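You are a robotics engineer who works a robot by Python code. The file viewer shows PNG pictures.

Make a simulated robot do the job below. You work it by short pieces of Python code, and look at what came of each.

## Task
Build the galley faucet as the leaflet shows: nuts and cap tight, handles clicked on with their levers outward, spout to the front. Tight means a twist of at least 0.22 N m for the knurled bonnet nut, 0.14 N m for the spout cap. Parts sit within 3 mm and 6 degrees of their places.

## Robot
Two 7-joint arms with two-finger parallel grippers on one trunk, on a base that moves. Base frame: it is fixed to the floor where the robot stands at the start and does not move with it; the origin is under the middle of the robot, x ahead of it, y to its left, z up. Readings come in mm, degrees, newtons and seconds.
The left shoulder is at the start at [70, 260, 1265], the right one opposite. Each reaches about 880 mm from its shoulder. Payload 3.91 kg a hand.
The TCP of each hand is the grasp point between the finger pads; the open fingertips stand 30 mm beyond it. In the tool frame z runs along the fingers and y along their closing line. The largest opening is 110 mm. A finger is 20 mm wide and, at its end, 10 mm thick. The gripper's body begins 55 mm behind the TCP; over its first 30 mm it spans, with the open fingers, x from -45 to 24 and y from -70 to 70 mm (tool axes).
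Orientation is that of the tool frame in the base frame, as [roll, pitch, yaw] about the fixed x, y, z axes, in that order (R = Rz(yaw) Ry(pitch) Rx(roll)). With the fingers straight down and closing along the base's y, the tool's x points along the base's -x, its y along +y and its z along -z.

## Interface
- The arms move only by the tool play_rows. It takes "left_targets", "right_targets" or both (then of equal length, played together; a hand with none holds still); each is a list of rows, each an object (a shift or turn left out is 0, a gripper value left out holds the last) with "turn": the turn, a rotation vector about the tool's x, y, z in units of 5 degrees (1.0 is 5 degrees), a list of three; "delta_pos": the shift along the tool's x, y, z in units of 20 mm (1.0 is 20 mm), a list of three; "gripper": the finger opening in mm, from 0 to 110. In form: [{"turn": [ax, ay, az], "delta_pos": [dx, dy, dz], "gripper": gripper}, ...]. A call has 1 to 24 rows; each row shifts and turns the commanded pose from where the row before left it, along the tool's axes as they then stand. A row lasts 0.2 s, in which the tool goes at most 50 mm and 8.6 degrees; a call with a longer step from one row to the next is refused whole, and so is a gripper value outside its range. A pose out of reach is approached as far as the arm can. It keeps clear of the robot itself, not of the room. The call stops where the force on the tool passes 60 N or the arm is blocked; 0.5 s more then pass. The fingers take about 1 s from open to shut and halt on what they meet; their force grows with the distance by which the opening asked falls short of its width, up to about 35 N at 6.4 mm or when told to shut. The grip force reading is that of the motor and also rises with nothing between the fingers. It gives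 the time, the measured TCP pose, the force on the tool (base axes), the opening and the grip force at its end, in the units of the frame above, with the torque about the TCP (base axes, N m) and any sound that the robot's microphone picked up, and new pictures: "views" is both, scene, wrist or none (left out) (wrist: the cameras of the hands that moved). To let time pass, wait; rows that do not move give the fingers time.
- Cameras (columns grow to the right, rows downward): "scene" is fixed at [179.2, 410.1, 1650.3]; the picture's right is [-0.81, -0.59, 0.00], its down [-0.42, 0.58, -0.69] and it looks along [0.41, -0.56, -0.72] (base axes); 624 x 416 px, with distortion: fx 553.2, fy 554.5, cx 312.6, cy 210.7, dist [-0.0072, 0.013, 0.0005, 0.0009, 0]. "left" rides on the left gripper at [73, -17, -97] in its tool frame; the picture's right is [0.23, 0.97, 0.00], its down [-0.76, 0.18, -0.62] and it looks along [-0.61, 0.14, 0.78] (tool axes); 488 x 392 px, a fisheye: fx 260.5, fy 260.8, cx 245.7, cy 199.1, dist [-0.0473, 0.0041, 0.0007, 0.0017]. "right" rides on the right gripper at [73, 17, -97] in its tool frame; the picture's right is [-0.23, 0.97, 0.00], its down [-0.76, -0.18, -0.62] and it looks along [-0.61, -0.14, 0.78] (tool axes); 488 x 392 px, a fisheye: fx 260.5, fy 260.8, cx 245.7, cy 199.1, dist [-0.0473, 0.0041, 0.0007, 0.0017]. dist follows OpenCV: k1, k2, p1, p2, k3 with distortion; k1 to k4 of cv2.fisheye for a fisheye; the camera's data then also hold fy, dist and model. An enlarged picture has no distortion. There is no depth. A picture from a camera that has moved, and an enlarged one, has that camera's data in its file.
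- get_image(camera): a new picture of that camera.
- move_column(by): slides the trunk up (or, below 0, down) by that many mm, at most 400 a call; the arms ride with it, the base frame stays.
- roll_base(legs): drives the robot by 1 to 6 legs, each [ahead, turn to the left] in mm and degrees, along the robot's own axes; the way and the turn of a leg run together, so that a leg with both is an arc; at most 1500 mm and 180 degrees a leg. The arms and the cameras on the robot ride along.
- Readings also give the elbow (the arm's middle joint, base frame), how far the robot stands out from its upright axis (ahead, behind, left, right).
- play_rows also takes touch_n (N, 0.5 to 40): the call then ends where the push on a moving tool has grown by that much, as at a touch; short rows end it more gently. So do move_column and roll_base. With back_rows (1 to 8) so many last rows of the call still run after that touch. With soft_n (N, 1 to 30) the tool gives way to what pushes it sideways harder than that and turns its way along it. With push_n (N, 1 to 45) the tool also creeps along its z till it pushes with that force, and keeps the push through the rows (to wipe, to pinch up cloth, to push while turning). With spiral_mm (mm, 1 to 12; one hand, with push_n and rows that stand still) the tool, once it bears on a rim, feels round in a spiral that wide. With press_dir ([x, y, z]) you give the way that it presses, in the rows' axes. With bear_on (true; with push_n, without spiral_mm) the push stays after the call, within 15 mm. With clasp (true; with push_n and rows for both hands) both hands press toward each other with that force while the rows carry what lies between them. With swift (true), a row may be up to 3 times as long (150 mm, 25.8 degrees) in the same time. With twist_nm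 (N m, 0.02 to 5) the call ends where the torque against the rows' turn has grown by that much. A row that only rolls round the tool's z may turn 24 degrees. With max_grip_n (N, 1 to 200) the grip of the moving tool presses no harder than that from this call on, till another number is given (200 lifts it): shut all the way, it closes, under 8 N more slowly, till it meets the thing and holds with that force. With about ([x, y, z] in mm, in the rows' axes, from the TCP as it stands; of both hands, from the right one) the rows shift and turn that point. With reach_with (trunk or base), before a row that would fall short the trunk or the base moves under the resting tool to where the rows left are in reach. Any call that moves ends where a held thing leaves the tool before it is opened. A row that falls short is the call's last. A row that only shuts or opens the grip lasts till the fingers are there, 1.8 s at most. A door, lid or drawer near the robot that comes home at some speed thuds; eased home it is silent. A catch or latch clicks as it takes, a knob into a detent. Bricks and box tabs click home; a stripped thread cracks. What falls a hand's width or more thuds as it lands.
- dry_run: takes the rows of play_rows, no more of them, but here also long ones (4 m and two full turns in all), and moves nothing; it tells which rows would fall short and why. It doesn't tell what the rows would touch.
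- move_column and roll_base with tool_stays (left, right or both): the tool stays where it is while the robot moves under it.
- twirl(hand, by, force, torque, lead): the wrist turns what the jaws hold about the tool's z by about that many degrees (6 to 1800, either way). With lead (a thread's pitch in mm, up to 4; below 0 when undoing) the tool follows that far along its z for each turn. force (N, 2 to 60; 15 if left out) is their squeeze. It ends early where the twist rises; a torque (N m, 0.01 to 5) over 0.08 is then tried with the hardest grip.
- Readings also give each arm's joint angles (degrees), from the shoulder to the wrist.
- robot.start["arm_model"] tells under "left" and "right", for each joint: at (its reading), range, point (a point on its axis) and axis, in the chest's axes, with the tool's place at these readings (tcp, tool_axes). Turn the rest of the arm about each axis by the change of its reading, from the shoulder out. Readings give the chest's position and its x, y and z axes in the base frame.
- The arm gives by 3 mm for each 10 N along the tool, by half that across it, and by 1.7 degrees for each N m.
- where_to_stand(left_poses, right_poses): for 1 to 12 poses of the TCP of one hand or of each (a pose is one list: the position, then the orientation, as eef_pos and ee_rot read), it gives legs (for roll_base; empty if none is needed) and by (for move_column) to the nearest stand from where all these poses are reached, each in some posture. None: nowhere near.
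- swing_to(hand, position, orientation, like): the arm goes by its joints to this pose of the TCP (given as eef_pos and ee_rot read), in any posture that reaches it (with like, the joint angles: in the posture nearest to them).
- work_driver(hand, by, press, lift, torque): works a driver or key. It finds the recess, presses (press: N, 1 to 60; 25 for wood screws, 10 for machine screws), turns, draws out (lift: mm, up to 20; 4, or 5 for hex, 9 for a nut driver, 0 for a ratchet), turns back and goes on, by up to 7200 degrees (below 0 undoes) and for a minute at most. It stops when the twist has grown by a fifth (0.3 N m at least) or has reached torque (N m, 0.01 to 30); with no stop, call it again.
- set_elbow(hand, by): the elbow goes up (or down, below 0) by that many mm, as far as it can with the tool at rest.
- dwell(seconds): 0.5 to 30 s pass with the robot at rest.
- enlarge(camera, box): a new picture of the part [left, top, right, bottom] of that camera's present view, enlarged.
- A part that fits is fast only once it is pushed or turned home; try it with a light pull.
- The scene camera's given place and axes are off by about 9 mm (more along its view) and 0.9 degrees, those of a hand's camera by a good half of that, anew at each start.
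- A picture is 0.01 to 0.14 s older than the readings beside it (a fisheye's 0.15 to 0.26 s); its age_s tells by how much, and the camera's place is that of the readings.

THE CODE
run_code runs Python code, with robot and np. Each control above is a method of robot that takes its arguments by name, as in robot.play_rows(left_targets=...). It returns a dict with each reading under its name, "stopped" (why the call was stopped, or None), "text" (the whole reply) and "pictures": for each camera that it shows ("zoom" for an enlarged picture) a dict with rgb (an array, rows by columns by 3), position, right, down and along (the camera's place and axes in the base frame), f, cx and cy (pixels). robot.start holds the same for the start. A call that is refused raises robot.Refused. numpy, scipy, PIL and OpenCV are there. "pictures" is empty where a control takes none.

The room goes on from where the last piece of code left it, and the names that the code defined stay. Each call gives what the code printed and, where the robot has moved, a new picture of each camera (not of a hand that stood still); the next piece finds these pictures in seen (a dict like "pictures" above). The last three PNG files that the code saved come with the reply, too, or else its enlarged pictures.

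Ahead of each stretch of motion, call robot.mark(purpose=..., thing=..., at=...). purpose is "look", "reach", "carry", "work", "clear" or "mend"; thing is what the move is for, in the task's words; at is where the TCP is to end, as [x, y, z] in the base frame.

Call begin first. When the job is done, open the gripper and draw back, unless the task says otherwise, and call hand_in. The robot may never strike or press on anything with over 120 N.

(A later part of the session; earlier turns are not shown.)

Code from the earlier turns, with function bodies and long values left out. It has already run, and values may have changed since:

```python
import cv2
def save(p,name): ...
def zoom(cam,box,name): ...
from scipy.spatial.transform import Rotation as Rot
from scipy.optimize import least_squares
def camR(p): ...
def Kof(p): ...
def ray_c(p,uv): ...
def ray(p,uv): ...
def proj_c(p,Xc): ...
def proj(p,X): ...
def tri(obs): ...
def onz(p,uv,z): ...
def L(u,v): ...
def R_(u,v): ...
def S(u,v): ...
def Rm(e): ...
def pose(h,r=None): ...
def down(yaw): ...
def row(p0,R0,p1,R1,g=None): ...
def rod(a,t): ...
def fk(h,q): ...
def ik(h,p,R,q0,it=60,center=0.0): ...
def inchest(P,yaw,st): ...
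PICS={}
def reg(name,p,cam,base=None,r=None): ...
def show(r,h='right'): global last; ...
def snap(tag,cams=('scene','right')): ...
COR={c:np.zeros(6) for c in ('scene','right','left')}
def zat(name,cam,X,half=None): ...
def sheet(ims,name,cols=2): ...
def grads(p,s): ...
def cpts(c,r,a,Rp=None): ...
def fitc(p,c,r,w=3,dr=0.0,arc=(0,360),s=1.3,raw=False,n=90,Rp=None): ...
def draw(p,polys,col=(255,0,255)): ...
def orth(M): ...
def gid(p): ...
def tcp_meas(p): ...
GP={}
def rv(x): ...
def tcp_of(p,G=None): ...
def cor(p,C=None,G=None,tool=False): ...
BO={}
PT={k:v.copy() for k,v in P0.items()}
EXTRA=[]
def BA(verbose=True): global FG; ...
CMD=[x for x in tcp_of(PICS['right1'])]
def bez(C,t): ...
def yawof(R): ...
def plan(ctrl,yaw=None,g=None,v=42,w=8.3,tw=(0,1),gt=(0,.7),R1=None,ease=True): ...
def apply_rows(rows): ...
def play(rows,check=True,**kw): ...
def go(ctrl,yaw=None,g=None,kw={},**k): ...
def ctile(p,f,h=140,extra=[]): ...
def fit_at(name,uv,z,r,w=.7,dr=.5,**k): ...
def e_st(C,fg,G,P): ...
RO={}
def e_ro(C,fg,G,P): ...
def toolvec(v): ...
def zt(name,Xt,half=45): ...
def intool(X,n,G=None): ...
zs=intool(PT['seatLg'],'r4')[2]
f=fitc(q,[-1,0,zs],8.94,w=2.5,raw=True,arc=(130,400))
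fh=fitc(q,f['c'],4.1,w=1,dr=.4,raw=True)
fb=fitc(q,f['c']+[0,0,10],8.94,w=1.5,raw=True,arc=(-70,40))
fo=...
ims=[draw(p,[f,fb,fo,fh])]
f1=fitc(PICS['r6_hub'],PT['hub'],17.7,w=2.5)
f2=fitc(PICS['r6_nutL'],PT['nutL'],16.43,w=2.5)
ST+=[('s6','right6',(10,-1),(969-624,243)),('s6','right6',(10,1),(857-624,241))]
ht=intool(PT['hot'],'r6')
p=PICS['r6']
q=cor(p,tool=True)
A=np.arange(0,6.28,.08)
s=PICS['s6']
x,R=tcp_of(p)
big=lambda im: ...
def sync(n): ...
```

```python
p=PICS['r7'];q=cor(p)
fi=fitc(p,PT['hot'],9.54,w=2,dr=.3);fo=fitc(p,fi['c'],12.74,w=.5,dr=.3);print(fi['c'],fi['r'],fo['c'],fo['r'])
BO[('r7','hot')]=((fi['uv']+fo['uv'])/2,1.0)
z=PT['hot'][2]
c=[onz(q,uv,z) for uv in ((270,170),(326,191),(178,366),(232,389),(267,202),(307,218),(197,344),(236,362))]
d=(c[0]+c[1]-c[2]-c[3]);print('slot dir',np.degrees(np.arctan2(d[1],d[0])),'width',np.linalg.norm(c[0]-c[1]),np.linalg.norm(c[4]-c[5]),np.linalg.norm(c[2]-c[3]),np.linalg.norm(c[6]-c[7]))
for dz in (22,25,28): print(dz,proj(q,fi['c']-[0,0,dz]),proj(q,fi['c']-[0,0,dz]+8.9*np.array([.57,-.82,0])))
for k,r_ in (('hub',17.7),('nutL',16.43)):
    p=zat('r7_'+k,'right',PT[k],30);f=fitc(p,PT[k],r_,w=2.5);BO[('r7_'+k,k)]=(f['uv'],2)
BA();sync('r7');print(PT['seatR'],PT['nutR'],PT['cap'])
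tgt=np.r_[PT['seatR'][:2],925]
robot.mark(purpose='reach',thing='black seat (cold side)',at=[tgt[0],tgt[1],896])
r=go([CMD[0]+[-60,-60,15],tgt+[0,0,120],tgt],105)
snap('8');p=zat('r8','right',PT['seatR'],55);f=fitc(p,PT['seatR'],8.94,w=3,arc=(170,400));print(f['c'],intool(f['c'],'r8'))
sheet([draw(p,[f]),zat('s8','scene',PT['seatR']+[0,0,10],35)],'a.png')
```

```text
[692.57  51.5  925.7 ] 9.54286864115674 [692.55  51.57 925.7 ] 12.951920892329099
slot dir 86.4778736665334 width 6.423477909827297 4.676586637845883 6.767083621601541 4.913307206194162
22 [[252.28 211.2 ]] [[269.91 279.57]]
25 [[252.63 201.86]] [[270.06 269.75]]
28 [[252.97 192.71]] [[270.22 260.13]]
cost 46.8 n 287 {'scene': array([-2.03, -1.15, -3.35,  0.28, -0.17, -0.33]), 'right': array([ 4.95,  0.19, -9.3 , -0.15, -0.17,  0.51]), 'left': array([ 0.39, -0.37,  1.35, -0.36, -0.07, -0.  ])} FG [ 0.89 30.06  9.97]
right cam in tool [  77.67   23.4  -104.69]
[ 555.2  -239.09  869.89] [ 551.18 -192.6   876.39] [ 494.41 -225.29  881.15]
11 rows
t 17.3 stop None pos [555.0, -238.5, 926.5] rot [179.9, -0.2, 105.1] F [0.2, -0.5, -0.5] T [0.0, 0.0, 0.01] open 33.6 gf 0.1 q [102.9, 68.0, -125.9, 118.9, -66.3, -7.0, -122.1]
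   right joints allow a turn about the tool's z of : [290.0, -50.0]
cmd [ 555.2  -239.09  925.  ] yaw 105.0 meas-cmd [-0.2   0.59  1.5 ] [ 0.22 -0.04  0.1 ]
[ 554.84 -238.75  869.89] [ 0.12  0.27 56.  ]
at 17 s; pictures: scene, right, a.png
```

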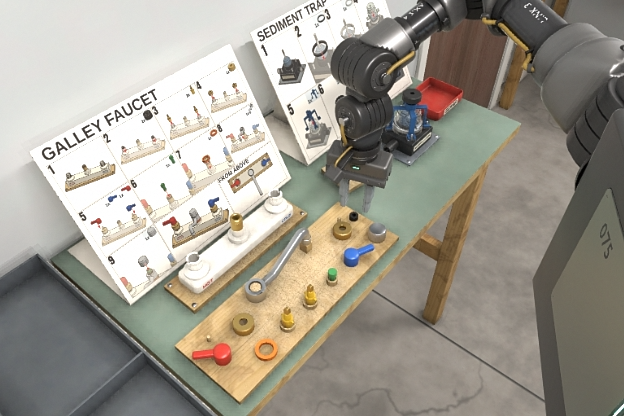

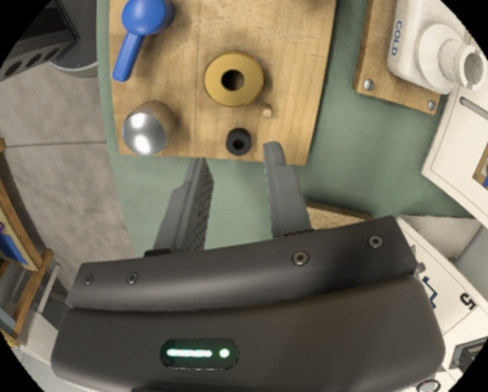

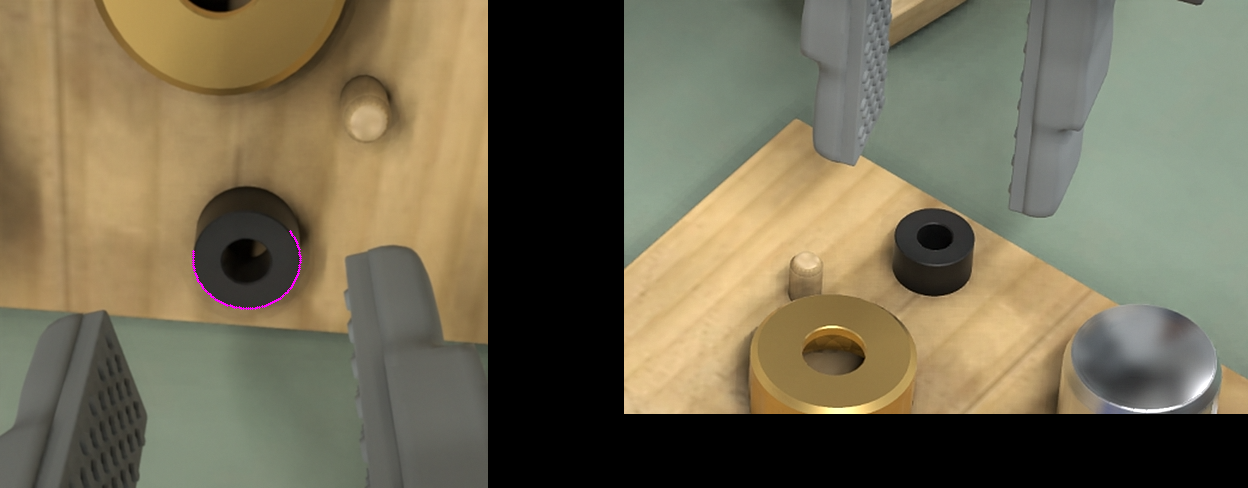

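```python
BO[('r8','seatR')]=(f['uv'],1.5);RO['seat'].append(('r8','seatR',fitc(p,f['c'],8.94,w=.3,dr=.3,arc=(150,400))['ratio'],.05))
ST+=[('s8','right8',(10,-1),(1008-624,208)),('s8','right8',(10,1),(855-624,165))]
ims=[]
p=zat('r8_nutR','right',PT['nutR'],40);f=fitc(p,PT['nutR'],16.43,w=2,dr=.4);BO[('r8_nutR','nutR')]=(f['uv'],1.5);ims.append(draw(p,[f]));print(f['c'],f['r'])
p=zat('r8_cold','right',PT['cold'],30);f=fitc(p,PT['cold'],9.54,w=2);BO[('r8_cold','cold')]=(f['uv'],2);ims.append(draw(p,[f]));print(f['c'])
p=zat('r8_scr','right',PT['screwCF'],30);ims.append(draw(p,[proj(cor(p),PT['screwCF'])]))
p=zat('r8_cap','right',PT['cap'],36);ims.append(draw(p,[proj(cor(p),PT['cap'])]))
p=zat('r8_blue','right',PT['blue']+[-5,-15,0],50);ims.append(draw(p,[proj(cor(p),PT['blue'])]))
sheet(ims,'a.png',3)
tgt=CMD[0]+toolvec([.1,.3,30.3])
r=go([tgt],v=12)
r=play([{'gripper':0}],check=False,max_grip_n=14)
snap('9');p=zt('r9',[0,0,26],32);f=fitc(cor(p,tool=True),[0,0,25.7],8.94,w=2,raw=True,arc=(130,400));print(f['c'],f['r'])
sheet([draw(p,[f])],'b.png',1)
```

```text
[ 550.71 -191.81  876.39] 16.64922592113674
[ 679.14 -150.41  925.72]
4 rows
t 18.5 stop None pos [556.6, -239.6, 895.3] rot [179.9, -0.2, 105.1] F [-0.6, -0.7, 0.4] T [-0.01, -0.01, 0.01] open 33.6 gf 0.0 q [94.7, 67.4, -122.2, 115.7, -63.6, -10.0, -124.6]
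   right joints allow a turn about the tool's z of : [290.0, -50.0]
cmd [ 555.46 -238.91  894.7 ] yaw 105.0 meas-cmd [ 1.14 -0.69  0.6 ] [ 0.22 -0.04  0.1 ]
t 20.1 stop None pos [555.9, -240.6, 895.2] rot [-180.0, -0.2, 105.1] F [-0.3, 0.4, -0.2] T [0.0, 0.01, -0.02] open 16.4 gf 14.1 q [94.8, 67.4, -122.1, 115.7, -63.7, -9.8, -124.6]
   left_mean force : [0.03, -0.13, -0.04]
   right_mean force : [0.08, -0.03, -0.19]
   right joints allow a turn about the tool's z of : [290.0, -50.0]
cmd [ 555.46 -238.91  894.7 ] yaw 105.0 meas-cmd [ 0.44 -1.69  0.5 ] [0.19 0.05 0.1 ]
[-1.22 -0.37 25.7 ] 8.94
at 20 s; pictures: scene, right, a.png, b.png
```

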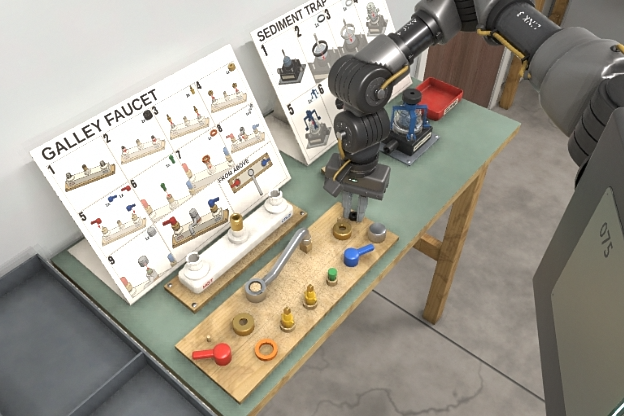

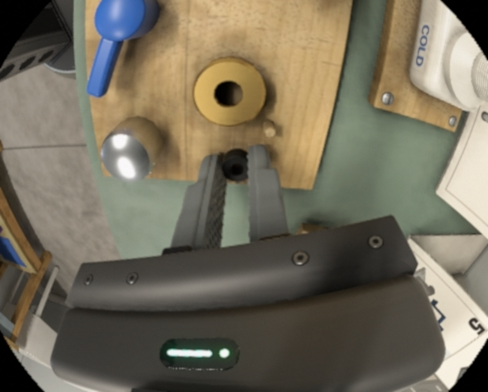

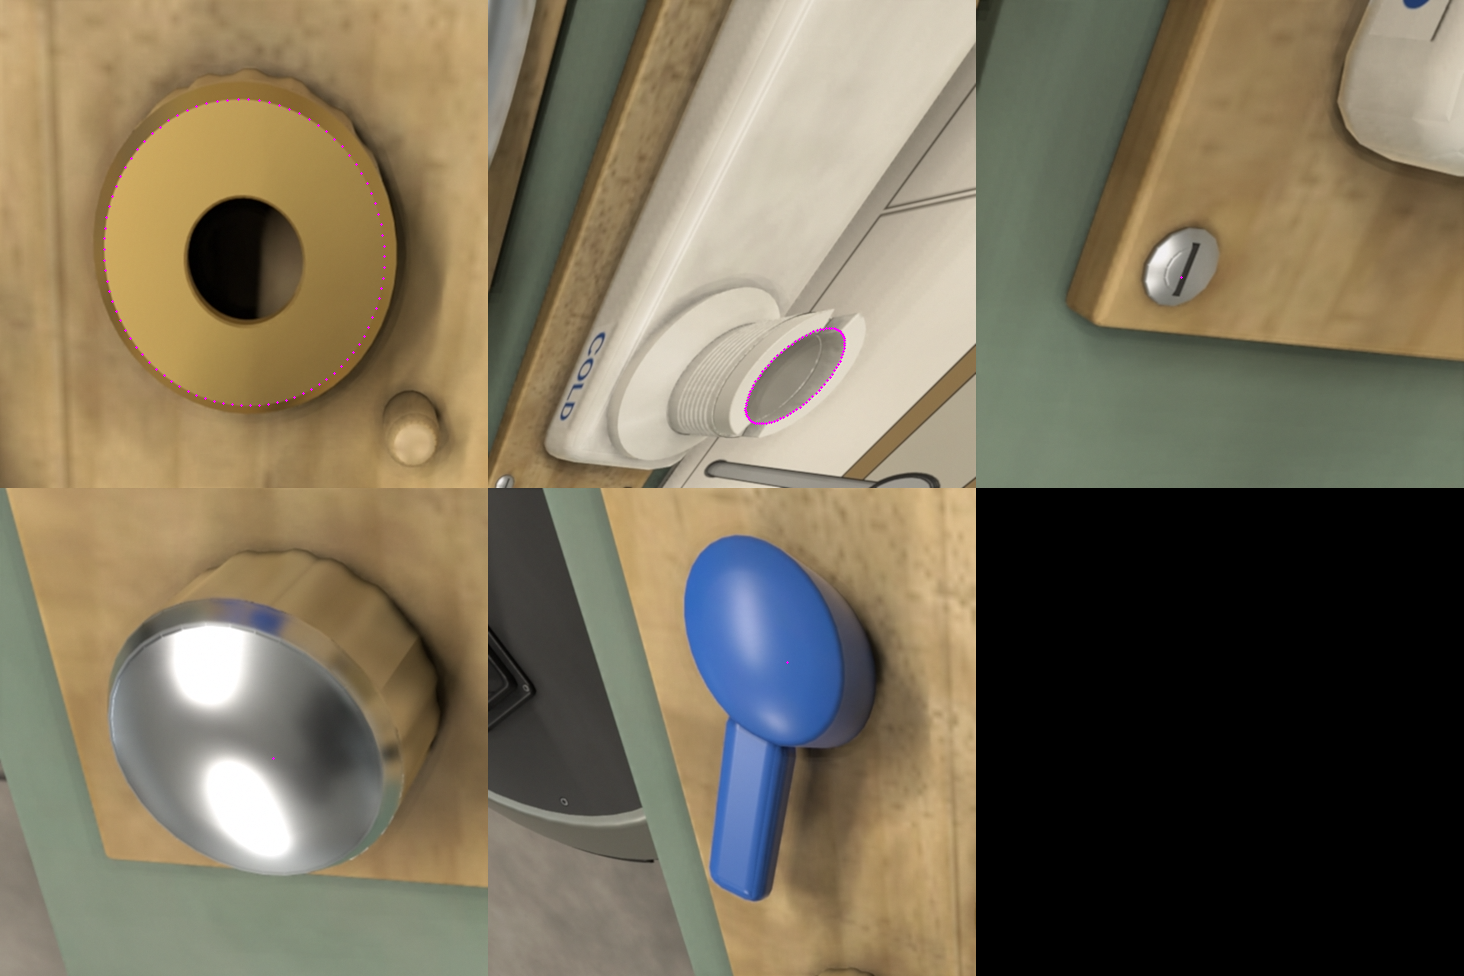

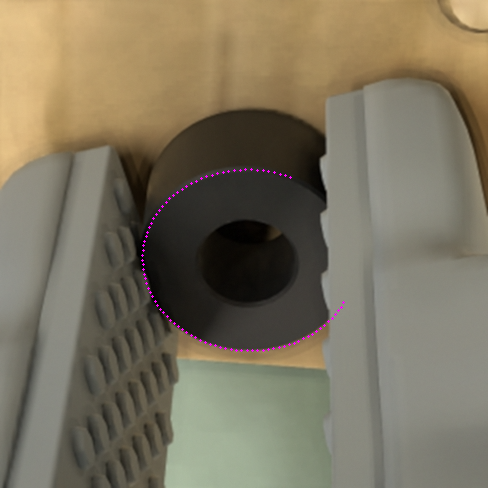

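```python
BO[('r8_scr','screwCF')]=(np.array([207,267.]),2.5)
fc=fit_at('r8_cap',(247,258),884,14.5,w=1,dr=1.5);print(fc['c'],fc['r']);BO[('r8_cap','cap')]=(fc['uv'],2)
fc2=fitc(PICS['s8'],onz(cor(PICS['s8']),(1144-624,353),884),fc['r'],w=1,dr=.5);print(fc2['c'],fc2['r']);BO[('s8','cap')]=(fc2['uv'],2)
BO[('r8_blue','blue')]=(np.array([273,150.]),4)
BO[('r9','seatRg')]=(f['uv'],1.5);PT['seatRg']=PT['seatR'].copy()
EXTRA.append(lambda C,fg,G,P:np.r_[(P['seatRg'][2]-P['seatR'][2])/.1,intool(P['seatRg'],'r9',G)[1]/.2])
p=zat('r9_nutR','right',PT['nutR'],42);ff=fitc(p,PT['nutR'],16.55,w=2,dr=.4);BO[('r9_nutR','nutR')]=(ff['uv'],1.5)
RO['nut']=[('r9_nutR','nutR',ff['ratio'],.06),('r8_nutR','nutR',fitc(PICS['r8_nutR'],PT['nutR'],16.55,w=1,dr=.3)['ratio'],.06)]
BA();sync('r9');sg=intool(PT['seatRg'],'r9');print(sg,PT['cold'],PT['cap'],PT['blue'])
tgt=PT['cold']-down(125).apply([sg[0],-.2,0]);tgt[2]=977
robot.mark(purpose='carry',thing='black seat (cold side)',at=[tgt[0],tgt[1],957])
r=go([CMD[0]+[0,0,110],tgt+[0,0,50],tgt],125,v=36)
snap('10');p=zt('r10',[0,0,44],32);q=cor(p,tool=True);ht=intool(PT['cold'],'r10');print(ht)
def rimfit(p,ht,arcs=[(-95,10),(45,80)]):
    q=cor(p,tool=True)
    fi=fitc(q,ht,9.54,w=2,raw=True,arc=arcs);fo=fitc(q,fi['c'],12.85,w=.5,raw=True,arc=arcs);print('rim',fi['c'],fo['c']);return fi,fo
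fi,fo=rimfit(p,ht,[(-95,-40),(-40,15),(55,80)])
f=fitc(q,sg,8.94,w=1.5,raw=True,arc=(130,400));fb=fitc(q,f['c']+[0,0,10],8.94,w=1,raw=True,arc=(-70,40));print('seat',f['c'],fb['c'])
sheet([draw(p,[fi,fo,f,fb]),zat('s10','scene',PT['cold']+[0,0,12],35)],'a.png')
```

```text
[ 492.62 -223.87  884.  ] 15.60079621022604
[ 493.46 -224.15  884.  ] 15.283192107611583
cost 52.1 n 326 {'scene': array([-2.62, -1.29, -3.19,  0.27, -0.14, -0.34]), 'right': array([ 4.89,  0.17, -9.32, -0.16, -0.15,  0.53]), 'left': array([ 0.25, -0.38,  1.18, -0.36, -0.05, -0.01])} FG [ 0.87 30.06  9.97]
right cam in tool [  77.71   23.35 -104.7 ]
 out right0 red [1.36 2.61]
[-0.56 -0.11 24.59] [ 678.77 -151.12  925.81] [ 493.35 -224.11  884.29] [ 499.71 -144.23  882.41]
8 rows
t 22.2 stop None pos [680.2, -151.5, 975.6] rot [179.9, 0.0, 124.8] F [0.2, 0.7, -0.5] T [-0.01, 0.01, 0.01] open 16.3 gf 13.3 q [104.3, 48.2, -121.7, 91.2, -68.9, 8.9, -147.8]
   right joints allow a turn about the tool's z of : [320.0, -30.0]
cmd [ 678.61 -150.54  977.  ] yaw 125.0 meas-cmd [ 1.59 -0.96 -1.4 ] [ 0.06 -0.08 -0.2 ]
[ 0.72 -1.15 50.21]
rim [-0.39 -0.16 50.21] [-0.16 -0.2  50.21]
seat [-0.31 -0.36 24.59] [-0.47 -0.33 34.59]
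at 22 s; pictures: scene, right, a.png
```

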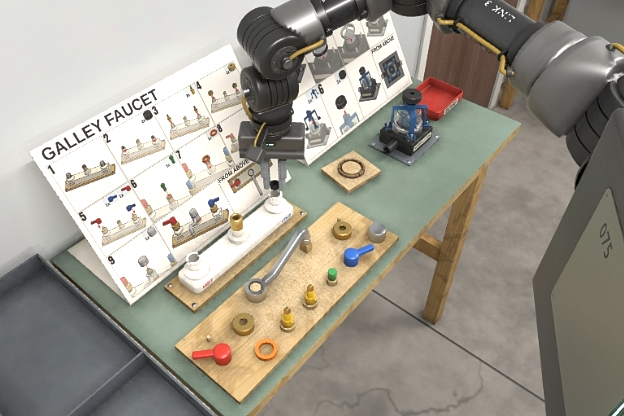

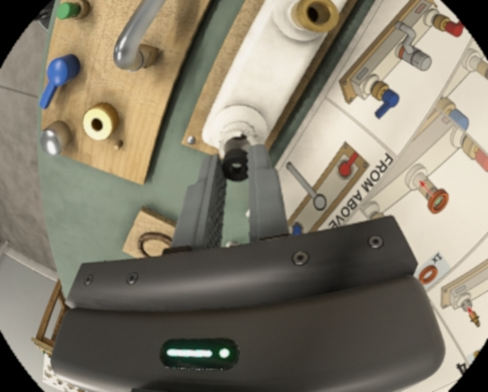

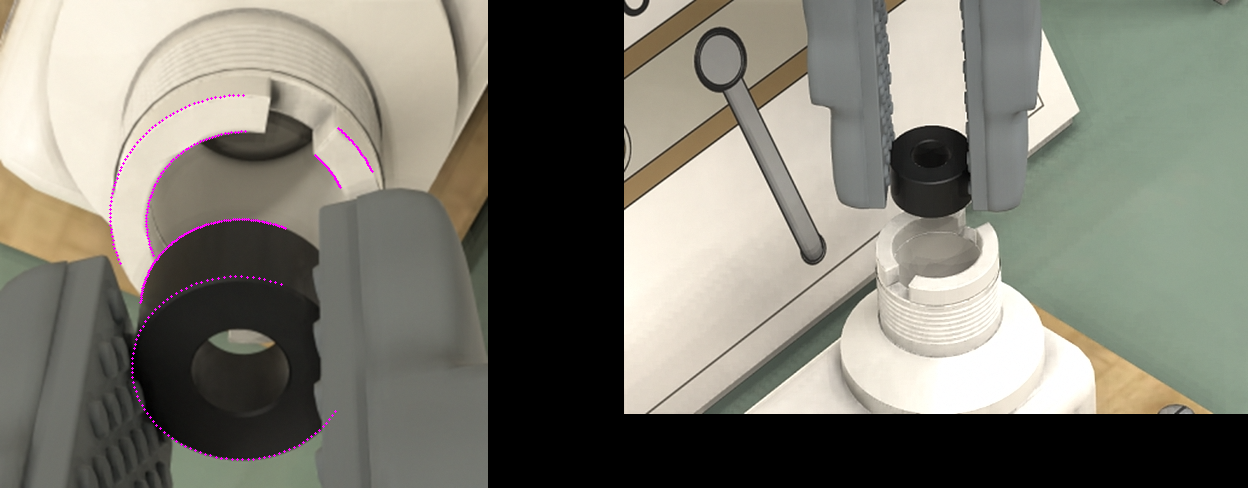

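```python
BO[('r10','cold')]=((fi['uv']+fo['uv'])/2,1.5)
ST+=[('s10','right10',(10,-1),(972-624,210)),('s10','right10',(10,1),(886-624,208))]
p=zat('r10_nutR','right',PT['nutR'],30);f1=fitc(p,PT['nutR'],16.5,w=2.5);BO[('r10_nutR','nutR')]=(f1['uv'],2)
p2=zat('r10_post','right',PT['post'],28);f2=fitc(p2,PT['post'],10,w=2.5,dr=1);print(f2['c'],f2['r'])
p3=zat('r10_scr','right',PT['screwCF'],20);f3=fitc(p3,PT['screwCF'],4,w=2,dr=.5);print(f3['c'],f3['r']);BO[('r10_scr','screwCF')]=(f3['uv'],3)
BA();print('cold in tool',intool(PT['cold'],'r10'),'seat',fb['c'],tcp_of(PICS['r10'])[0])
sheet([draw(p,[f1]),draw(p2,[f2]),draw(p3,[f3])],'a.png',3)
```

```text
[686.12 -50.67 943.8 ] 10.859005960615104
[ 646.23 -189.6   862.33] 4.298035671662264
cost 54.3 n 342 {'scene': array([-3.24, -1.54, -3.15,  0.26, -0.12, -0.39]), 'right': array([ 4.95,  0.18, -9.21, -0.15, -0.16,  0.53]), 'left': array([ 0.3 , -0.35,  1.36, -0.34, -0.06, -0.02])} FG [ 0.86 30.06  9.97]
right cam in tool [  77.63   23.39 -104.62]
 out right0 red [1.39 2.57]
cold in tool [-0.41 -0.23 50.58] seat [-0.47 -0.33 34.59] [ 679.15 -150.95  976.08]
at 22 s; pictures: a.png
```

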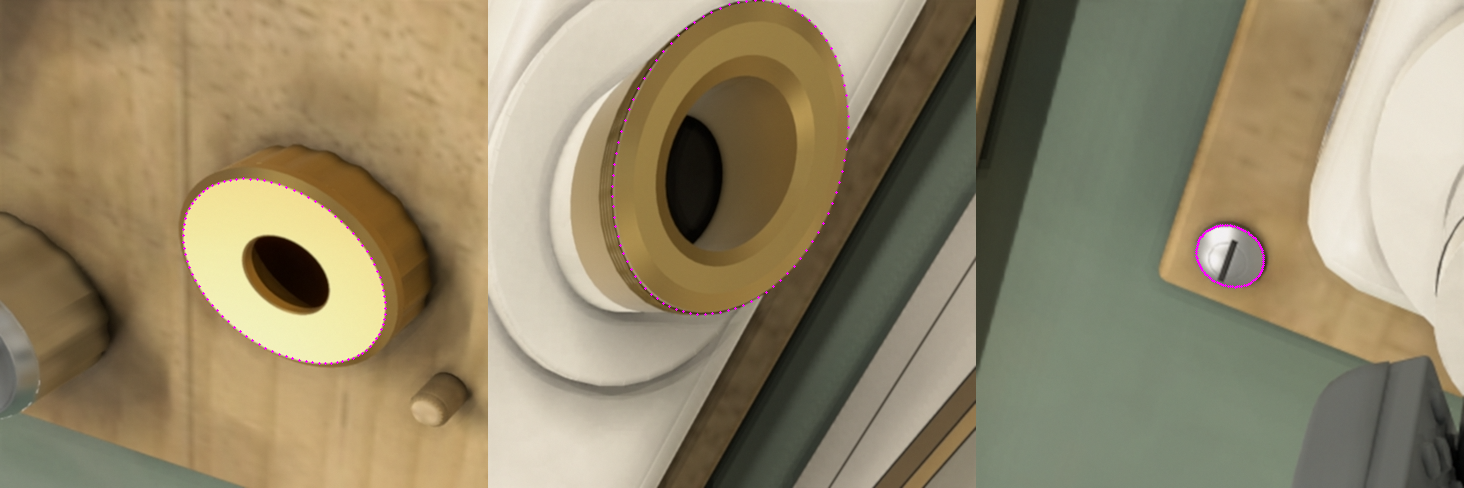

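```python
sync('r10')
r=go([CMD[0]+toolvec([.05,0,19.0])],v=7,kw=dict(touch_n=4))
snap('11');p=zt('r11',[0,0,32],32);s=zat('s11','scene',PT['cold'],30)
sheet([p,s],'a.png')
```

```text
5 rows
t 23.5 stop None pos [679.2, -151.7, 959.2] rot [179.9, 0.0, 124.8] F [1.0, 0.0, 2.4] T [-0.01, -0.02, 0.03] open 16.6 gf 13.4 q [102.1, 48.0, -121.8, 90.4, -67.2, 7.8, -148.0]
   right joints allow a turn about the tool's z of : [320.0, -30.0]
cmd [ 679.12 -150.91  957.08] yaw 125.0 meas-cmd [ 0.08 -0.79  2.12] [ 0.06 -0.08 -0.2 ]
at 24 s; pictures: scene, right, a.png
```

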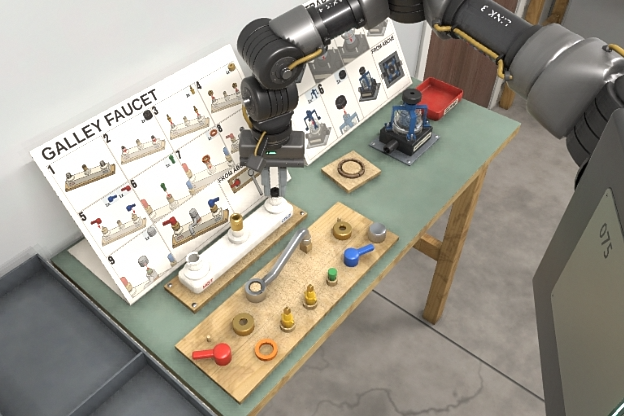

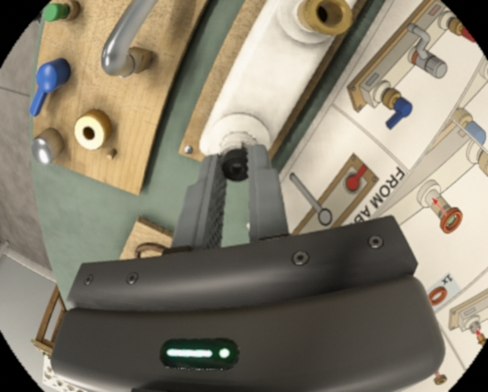

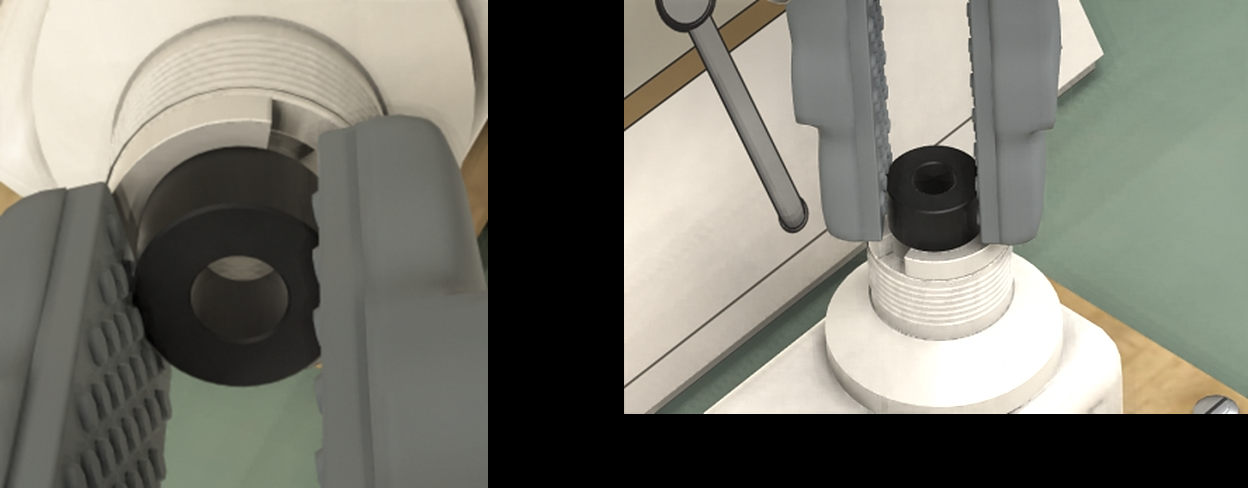

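```python
def locate(tag,feats,verbose=False):
    ims=[]
    for k,r_,half in feats:
        p=zat('r%s_%s'%(tag,k),'right',PT[k],half);f=fitc(p,PT[k],r_,w=2.5);BO[(p['name'],k)]=(f['uv'],2 if r_>8 else 3);ims.append(ctile(p,f,200))
    return ims
def PNP(n):
    g=gid(PICS[n]);l=[(PICS[m],k,uv,s) for (m,k),(uv,s) in BO.items() if gid(PICS[m])==g]
    def res(x):
        G={g:x};return np.concatenate([(proj(cor(p,COR,G),PT[k])[0]-uv)/s for p,k,uv,s in l]+[x/[1,1,1,.08,.08,.08]])
    s=least_squares(res,np.zeros(6),loss='soft_l1');GP[g]=s.x;print('pnp',tcp_of(PICS[n])[0],'res',s.fun[:-6])
PT['postO']=f2['c'].copy()
ims=locate('11',[('nutR',16.5,30),('screwCF',4.3,20)])
PNP('r11');ht=intool(PT['cold'],'r11');print(ht)
p=PICS['r11'];q=cor(p,tool=True);A=np.arange(0,6.28,.08);s=PICS['s11'];x,R=tcp_of(p)
f=fitc(q,sg,8.94,w=1.5,raw=True,arc=(130,400));print(f['c'])
fo=fitc(q,ht,12.85,w=.8,raw=True,arc=[(-60,-25),(-25,15)]);print(fo['c'])
sheet([big(draw(p,[fo,f,proj(q,cpts(ht,9.54,A))])),cv2.resize(s['rgb'][100:340,190:430],None,fx=3,fy=3,interpolation=cv2.INTER_CUBIC)],'a.png')
r=robot.dwell(seconds=.5);show(r)
```

```text
pnp [ 678.51 -150.48  958.45] res [-0.07 -0.03 -0.09 -0.17]
[-1.16  0.05 32.96]
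[-0.3  -0.25 24.59]
[-1.33 -0.1  32.96]
t 24.0 stop None pos [679.1, -151.7, 959.2] rot [179.9, 0.1, 124.9] F [1.0, 0.9, 4.0] T [0.06, 0.02, 0.01] open 16.3 gf 13.8 q [102.1, 48.1, -121.8, 90.5, -67.2, 7.7, -148.0]
   left_mean force : [-0.26, -0.04, 0.09]
   right_mean force : [0.71, -0.37, 2.86]
at 24 s; pictures: scene, a.png
```

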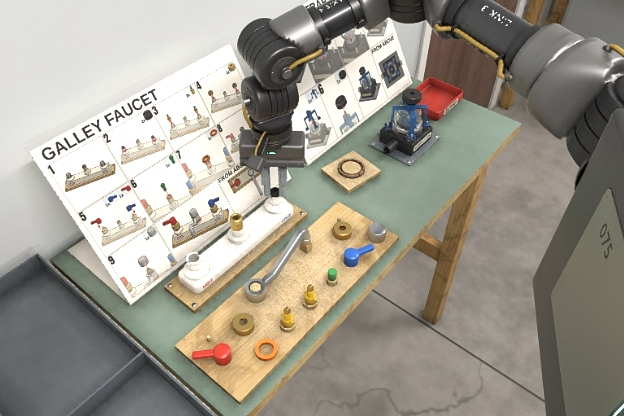

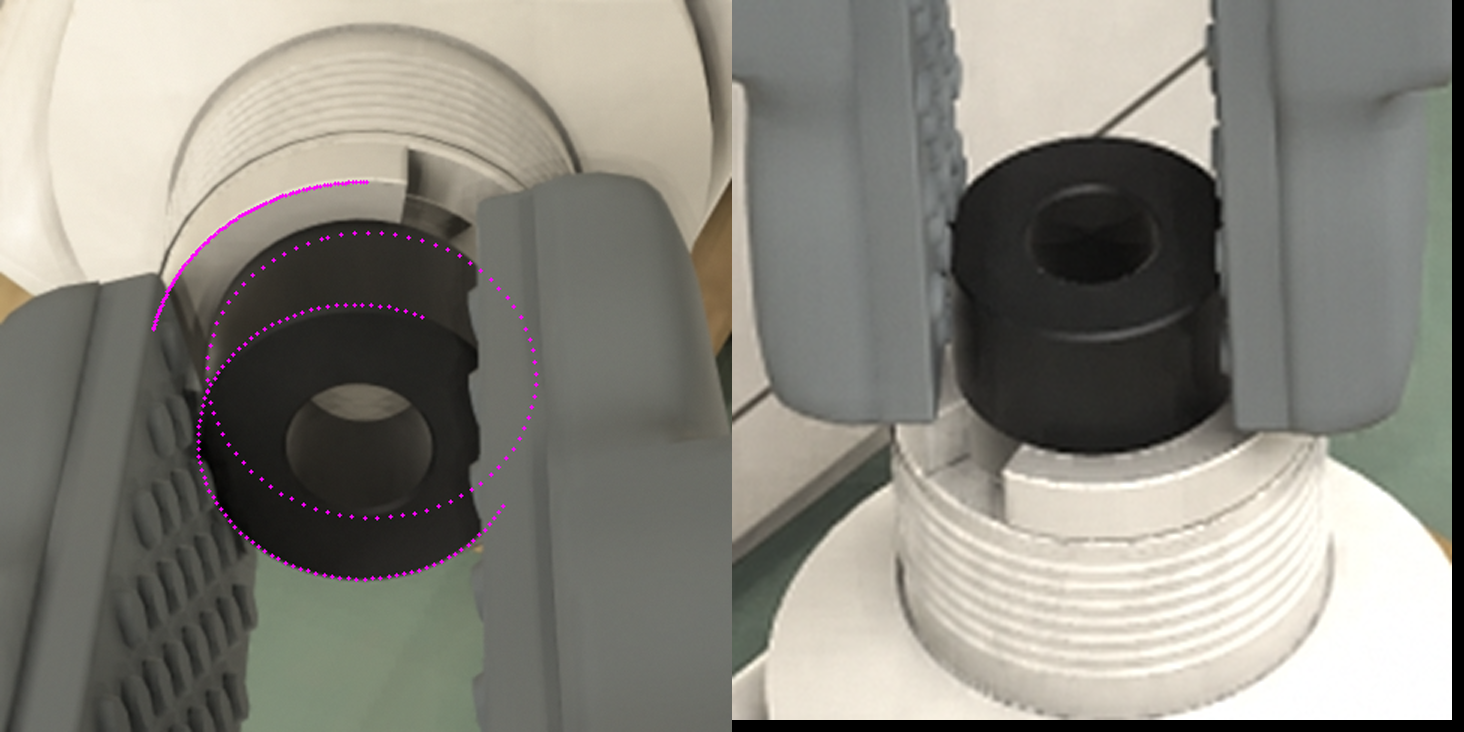

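```python
fb=fitc(q,[.4,-.1,ht[2]],8.9,w=1,raw=True,arc=(-70,30));print(fb['c'])
dx=fo['c'][0]-fb['c'][0];print(dx)
robot.mark(purpose='mend',thing='black seat (cold side)',at=(CMD[0]+toolvec([dx,0,1.2])).tolist())
mm=lambda x,y,z,**k:dict(delta_pos=[x/20,y/20,z/20],**k)
r=play([mm(dx*.3,0,-2.2),mm(dx*.7,0,0),mm(0,0,1.8),mm(0,0,1.6)],check=False,touch_n=4)
snap('12');p=zt('r12',[0,0,32],32);s=zat('s12','scene',PT['cold'],30)
sheet([big(p['rgb']),cv2.resize(s['rgb'][100:340,190:430],None,fx=3,fy=3,interpolation=cv2.INTER_CUBIC)],'a.png')
```

```text
[ 0.38 -0.02 32.96]
-1.71625733663261
t 25.2 stop None pos [680.1, -153.3, 956.4] rot [-180.0, 0.1, 124.9] F [0.9, -0.8, -0.3] T [0.02, -0.02, 0.01] open 16.3 gf 14.1 q [101.9, 48.1, -121.9, 90.1, -67.1, 7.7, -148.3]
   right joints allow a turn about the tool's z of : [320.0, -30.0]
cmd [ 680.11 -152.32  955.88] yaw 125.0 meas-cmd [-0.01 -0.98  0.52] [-0.08 -0.06 -0.1 ]
at 25 s; pictures: scene, a.png
```

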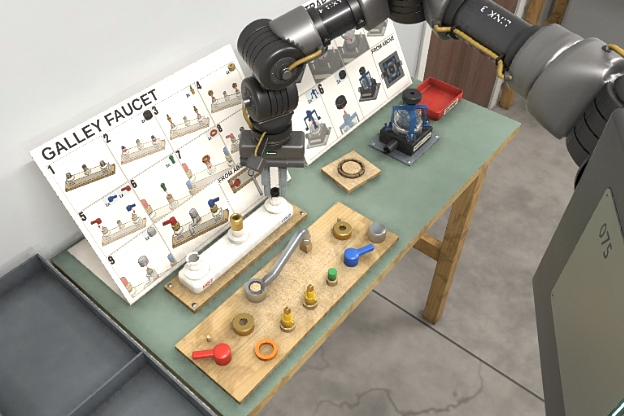

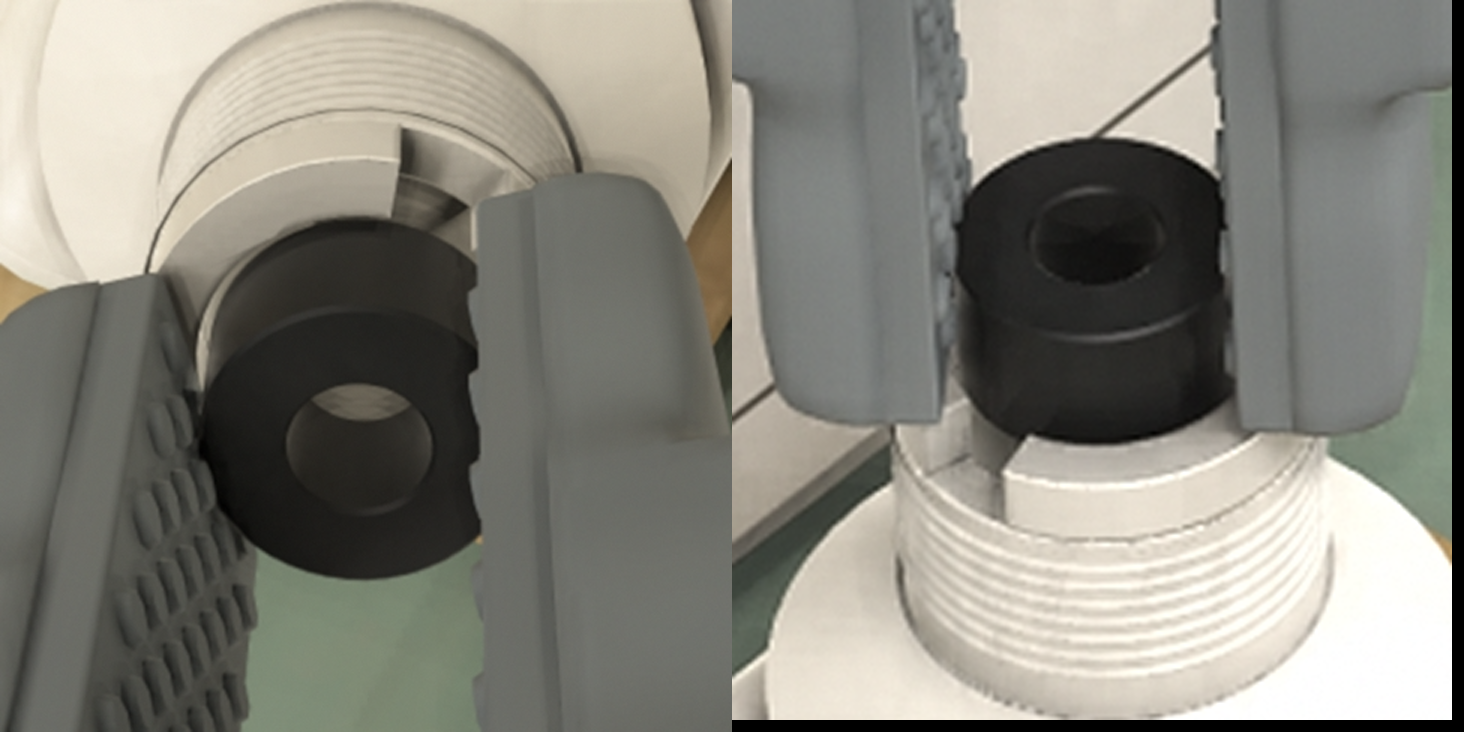

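```python
robot.mark(purpose='clear',thing='black seat (cold side)',at=(CMD[0]+[0,0,54]).tolist())
r=play([{'gripper':34},mm(0,0,-12),mm(0,0,-24),mm(0,0,-18)],check=False)
snap('13');p=zat('r13','right',PT['cold']-[0,0,8],28)
fi=fitc(p,PT['cold'],9.54,w=2,dr=.3);fo=fitc(p,fi['c'],12.85,w=.5,dr=.3);print(fi['c'],fi['r'],fo['c'],fo['r'])
BO[('r13','cold')]=((fi['uv']+fo['uv'])/2,1.0)
ims=locate('13',[('nutR',16.5,30),('screwCF',4.3,20),('cap',15.4,25)])
p2=zat('r13_post','right',PT['post'],28);f2=fitc(p2,PT['post'],9.7,w=2,dr=.4);print(f2['c'],f2['r'])
EXTRA.append(lambda C,fg,G,P:(intool(P['cold'],'r11',G)[2]-intool(P['seatRg'],'r9',G)[2]-9.8)/.25)
q=cor(PICS['r11'],tool=True);BO[('r11','cold')]=(fitc(q,ht,12.85,w=.8,raw=True,arc=[(-60,-25),(-25,15)])['uv'],2)
BA();print(intool(PT['cold'],'r11'),intool(PT['seatRg'],'r9'),intool(PT['seatLg'],'r4'),PT['cold'],PT['hot'],PT['seatR'],PT['post'],PT['stem1'],PT['stem2'])
sheet([draw(p,[fi,fo]),draw(p2,[f2])]+ims,'a.png',3)
```

```text
t 26.6 stop None pos [679.7, -152.9, 1010.1] rot [179.9, 0.0, 124.9] F [0.0, -0.8, 0.1] T [0.03, 0.01, -0.01] open 34.4 gf 0.1 q [108.8, 48.5, -122.0, 92.3, -71.9, 11.5, -147.6]
   right joints allow a turn about the tool's z of : [320.0, -30.0]
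cmd [ 680.11 -152.32 1009.88] yaw 125.0 meas-cmd [-0.41 -0.58  0.22] [ 0.06 -0.08 -0.1 ]
[ 679.86 -153.47  925.5 ] 9.661080040099801 [ 679.81 -153.45  925.5 ] 13.153198740119354
[685.03 -51.49 943.41] 10.952252255369448
cost 62.1 n 369 {'scene': array([-3.75, -1.39, -3.57,  0.28, -0.08, -0.4 ]), 'right': array([ 4.92,  0.21, -9.21, -0.14, -0.17,  0.55]), 'left': array([ 0.26, -0.27,  1.3 , -0.34, -0.05, -0.03])} FG [ 0.86 30.06  9.97]
right cam in tool [  77.61   23.36 -104.64]
 out right0 red [1.42 2.51]
[-1.69 -0.22 33.72] [-0.22 -0.04 24.04] [-0.48 -0.08 25.81] [ 679.67 -151.91  925.25] [692.34  51.6  925.31] [ 555.22 -239.19  870.59] [685.98 -50.22 943.23] [508.97  30.8  911.65] [505.33 -27.04 911.68]
at 27 s; pictures: scene, right, a.png
```

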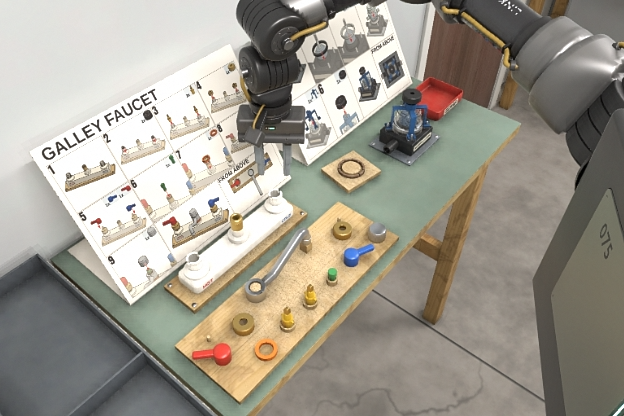

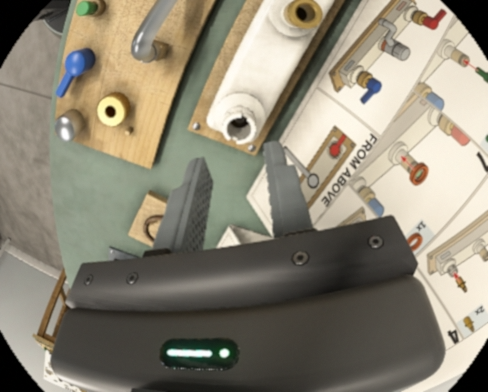

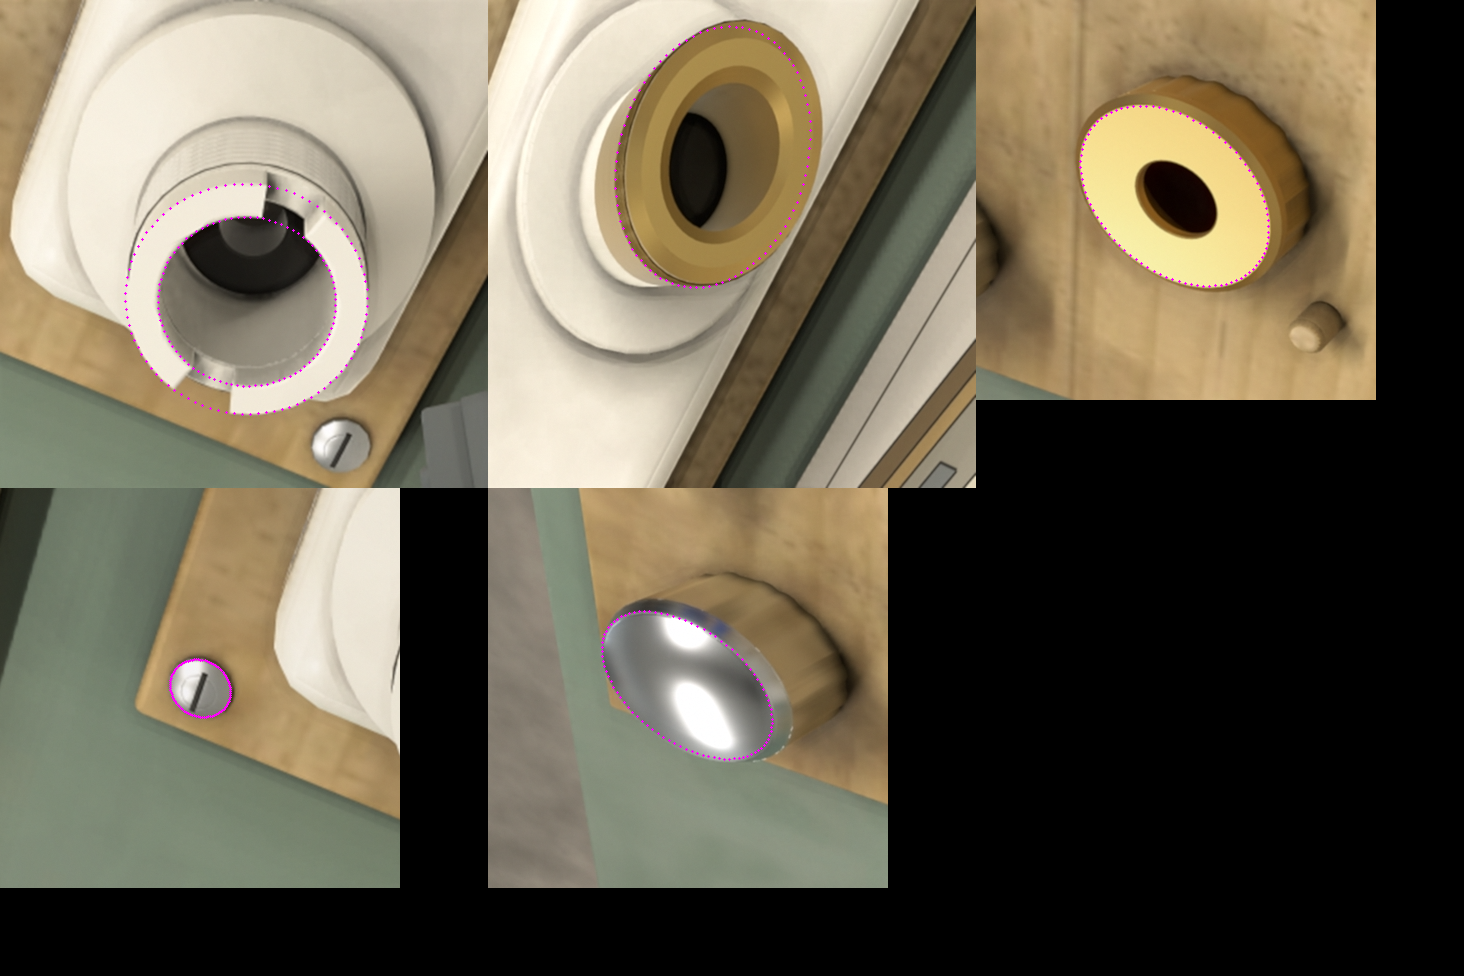

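```python
sync('r13')
s1=zat('s13_stem1','scene',PT['stem1']-[0,0,25],36);s2=zat('s13_stem2','scene',PT['stem2']-[0,0,25],36)
def crop(im,box,k): return cv2.resize(np.asarray(im)[box[1]:box[3],box[0]:box[2]],None,fx=k,fy=k,interpolation=cv2.INTER_CUBIC)
sheet([crop(s1['rgb'],(212,60,412,380),3),crop(s2['rgb'],(212,60,412,380),3)],'a.png')
```

```text
at 27 s; pictures: a.png
```

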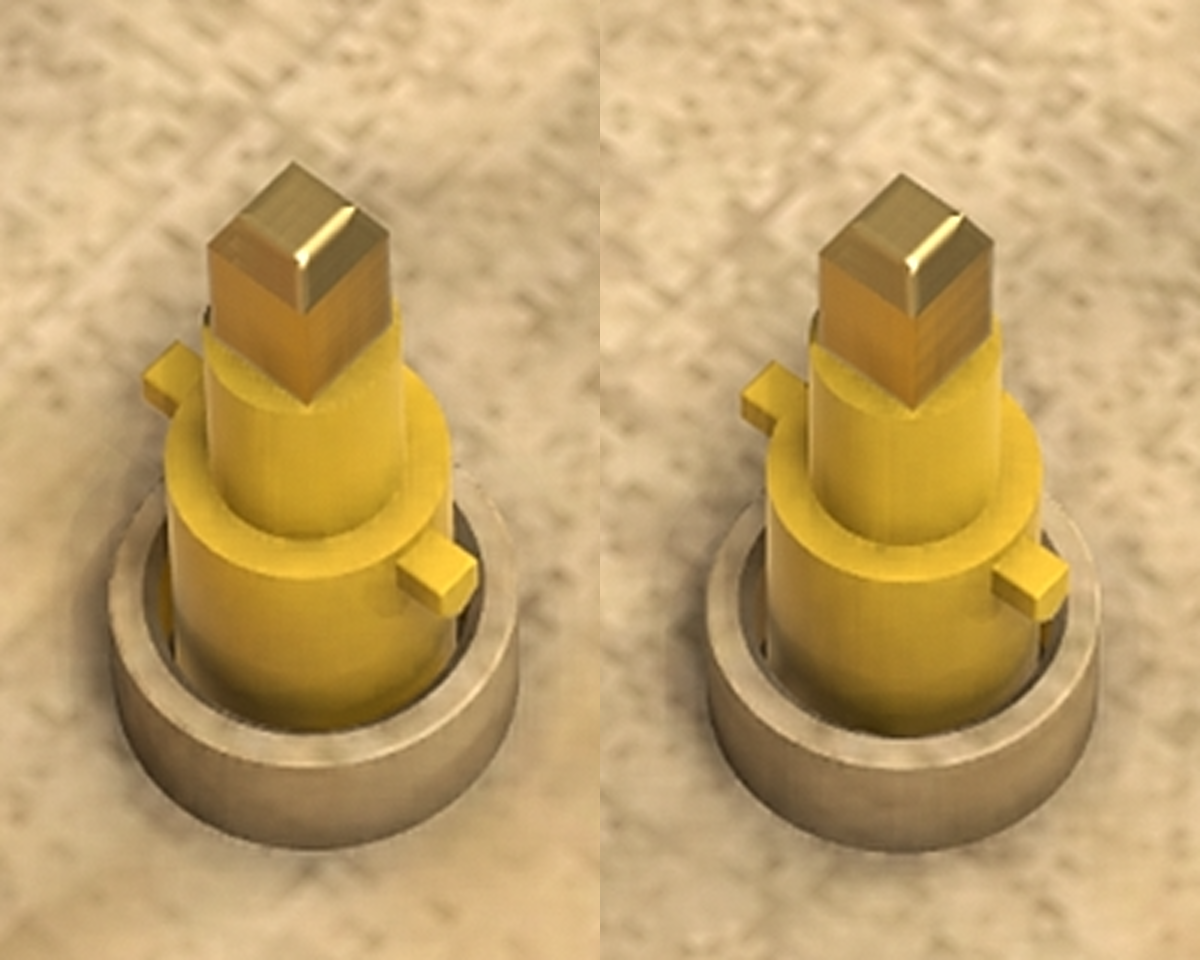

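```python
def U(u,v,ox=0): return np.array([212+(u-ox+.5)/3-.5,60+(v+.5)/3-.5])
def zon(p,uv,xy):
    o,d=ray(cor(p),uv);t=((np.array(xy)[:2]-o[:2])@d[:2])/(d[:2]@d[:2]);return o+t*d
for s,k,ox,P in ((s1,'stem1',0,dict(top=(297,210),sqL=(208,243),sqR=(389,234),nkL=(204,333),nkR=(402,322),bdL=(165,465),bdR=(451,455),l1=(143,377),l2=(178,340),l3=(442,598),l4=(477,563),l3b=(443,617),hoL=(108,605),hoR=(520,598),hb=(315,848))),
                 (s2,'stem2',600,dict(top=(905,219),sqL=(819,252),sqR=(994,243),nkL=(810,340),nkR=(1001,335),bdL=(767,470),bdR=(1043,463),l1=(741,395),l2=(775,361),l3=(1036,600),l4=(1069,567),l3b=(1037,622),hoL=(706,615),hoR=(1101,610),hb=(903,852)))):
    W={n:U(*v,ox) for n,v in P.items()};q=cor(s);c=onz(q,W['top'],PT[k][2]);print(k,c,PT[k])
    for n in ('sq','nk','bd','ho'):
        z=zon(s,(W[n+'L']+W[n+'R'])/2,c)[2];a=onz(q,W[n+'L'],z);b=onz(q,W[n+'R'],z);print(n,round(z,1),'width',np.linalg.norm(a-b).round(2),'dir',np.degrees(np.arctan2(*(a-b)[1::-1])).round(1))
    z=zon(s,sum(W[n] for n in ('l1','l2','l3','l4'))/4,c)[2];l=[onz(q,W[n],z) for n in ('l1','l2','l3','l4')]
    d=(l[0]+l[1]-l[2]-l[3])/2;print('lug z',z,'span',np.linalg.norm(d),'dir',np.degrees(np.arctan2(d[1],d[0])),'w',np.linalg.norm(l[0]-l[1]),'bottom',zon(s,W['l3b'],l[2])[2])
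    print('board',zon(s,W['hb'],c+12.9*np.array([-.63,.77,0]))[2])
# slot depth
s=PICS['s1_hot'];a=onz(cor(s),(276,267),925.3);print('slot bottom',zon(s,(278,281),a)[2])
```

```text
stem1 [509.24  30.53 911.65] [508.97  30.8  911.65]
sq 908.6 width 11.17 dir 39.7
nk 898.8 width 12.31 dir 40.1
bd 884.0 width 17.99 dir 38.7
ho 867.8 width 26.25 dir 37.5
lug z 882.9499341753577 span 25.33028153409435 dir -3.974390930147004 w 3.483393582747928 bottom 880.7845341247037
board 859.4534737628861
stem2 [505.66 -27.34 911.68] [505.33 -27.04 911.68]
sq 908.6 width 11.22 dir 40.0
nk 898.9 width 12.32 dir 38.2
bd 884.7 width 18.0 dir 38.1
ho 868.3 width 26.07 dir 37.2
lug z 883.1575039009891 span 25.179819010726565 dir -3.859926193007213 w 3.50775067749277 bottom 880.6953640329036
board 859.4843592257363
slot bottom 921.77337311702
at 27 s; pictures: none, as the robot has not moved
```

```python
tgt=np.r_[PT['stem2'][:2],952]
robot.mark(purpose='reach',thing='valve stem (cold side)',at=[tgt[0],tgt[1],930])
r=go([CMD[0]+[-60,40,10],tgt+[0,0,70],tgt],86.1,24)
snap('14');p=zt('r14',[0,0,55],45);q=cor(p,tool=True);st_=intool(PT['stem2'],'r14');print(st_)
def stemmodel(c,ang=0):
    c=np.array(c,float);Rz=Rot.from_euler('z',ang,degrees=True);sq=lambda h,z:c+Rz.apply([[h,h,z],[h,-h,z],[-h,-h,z],[-h,h,z]])
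    return np.r_[sq(2.5,0),sq(4,3),sq(4,12.9),cpts(c+[0,0,27.4],9,A),c+Rz.apply([[x,y,28.6] for x in (-12.6,12.6) for y in (-1.75,1.75)])]
s=zat('s14','scene',PT['stem2'],36)
sheet([big(draw(p,[proj(q,stemmodel(st_,90))])),s],'a.png')
```

```text
8 rows
t 28.6 stop None pos [505.5, -26.5, 956.1] rot [-179.9, 0.0, 86.0] F [0.3, 0.1, 0.5] T [-0.03, -0.02, 0.01] open 23.9 gf 0.1 q [100.1, 33.8, -116.8, 122.7, -67.7, -4.0, -64.9]
   right joints allow a turn about the tool's z of : [230.0, -110.0]
cmd [505.33 -27.04 952.  ] yaw 86.1 meas-cmd [0.17 0.54 4.1 ] [ 0.01  0.1  -0.1 ]
[-0.66  0.8  43.84]
at 29 s; pictures: scene, right, a.png
```

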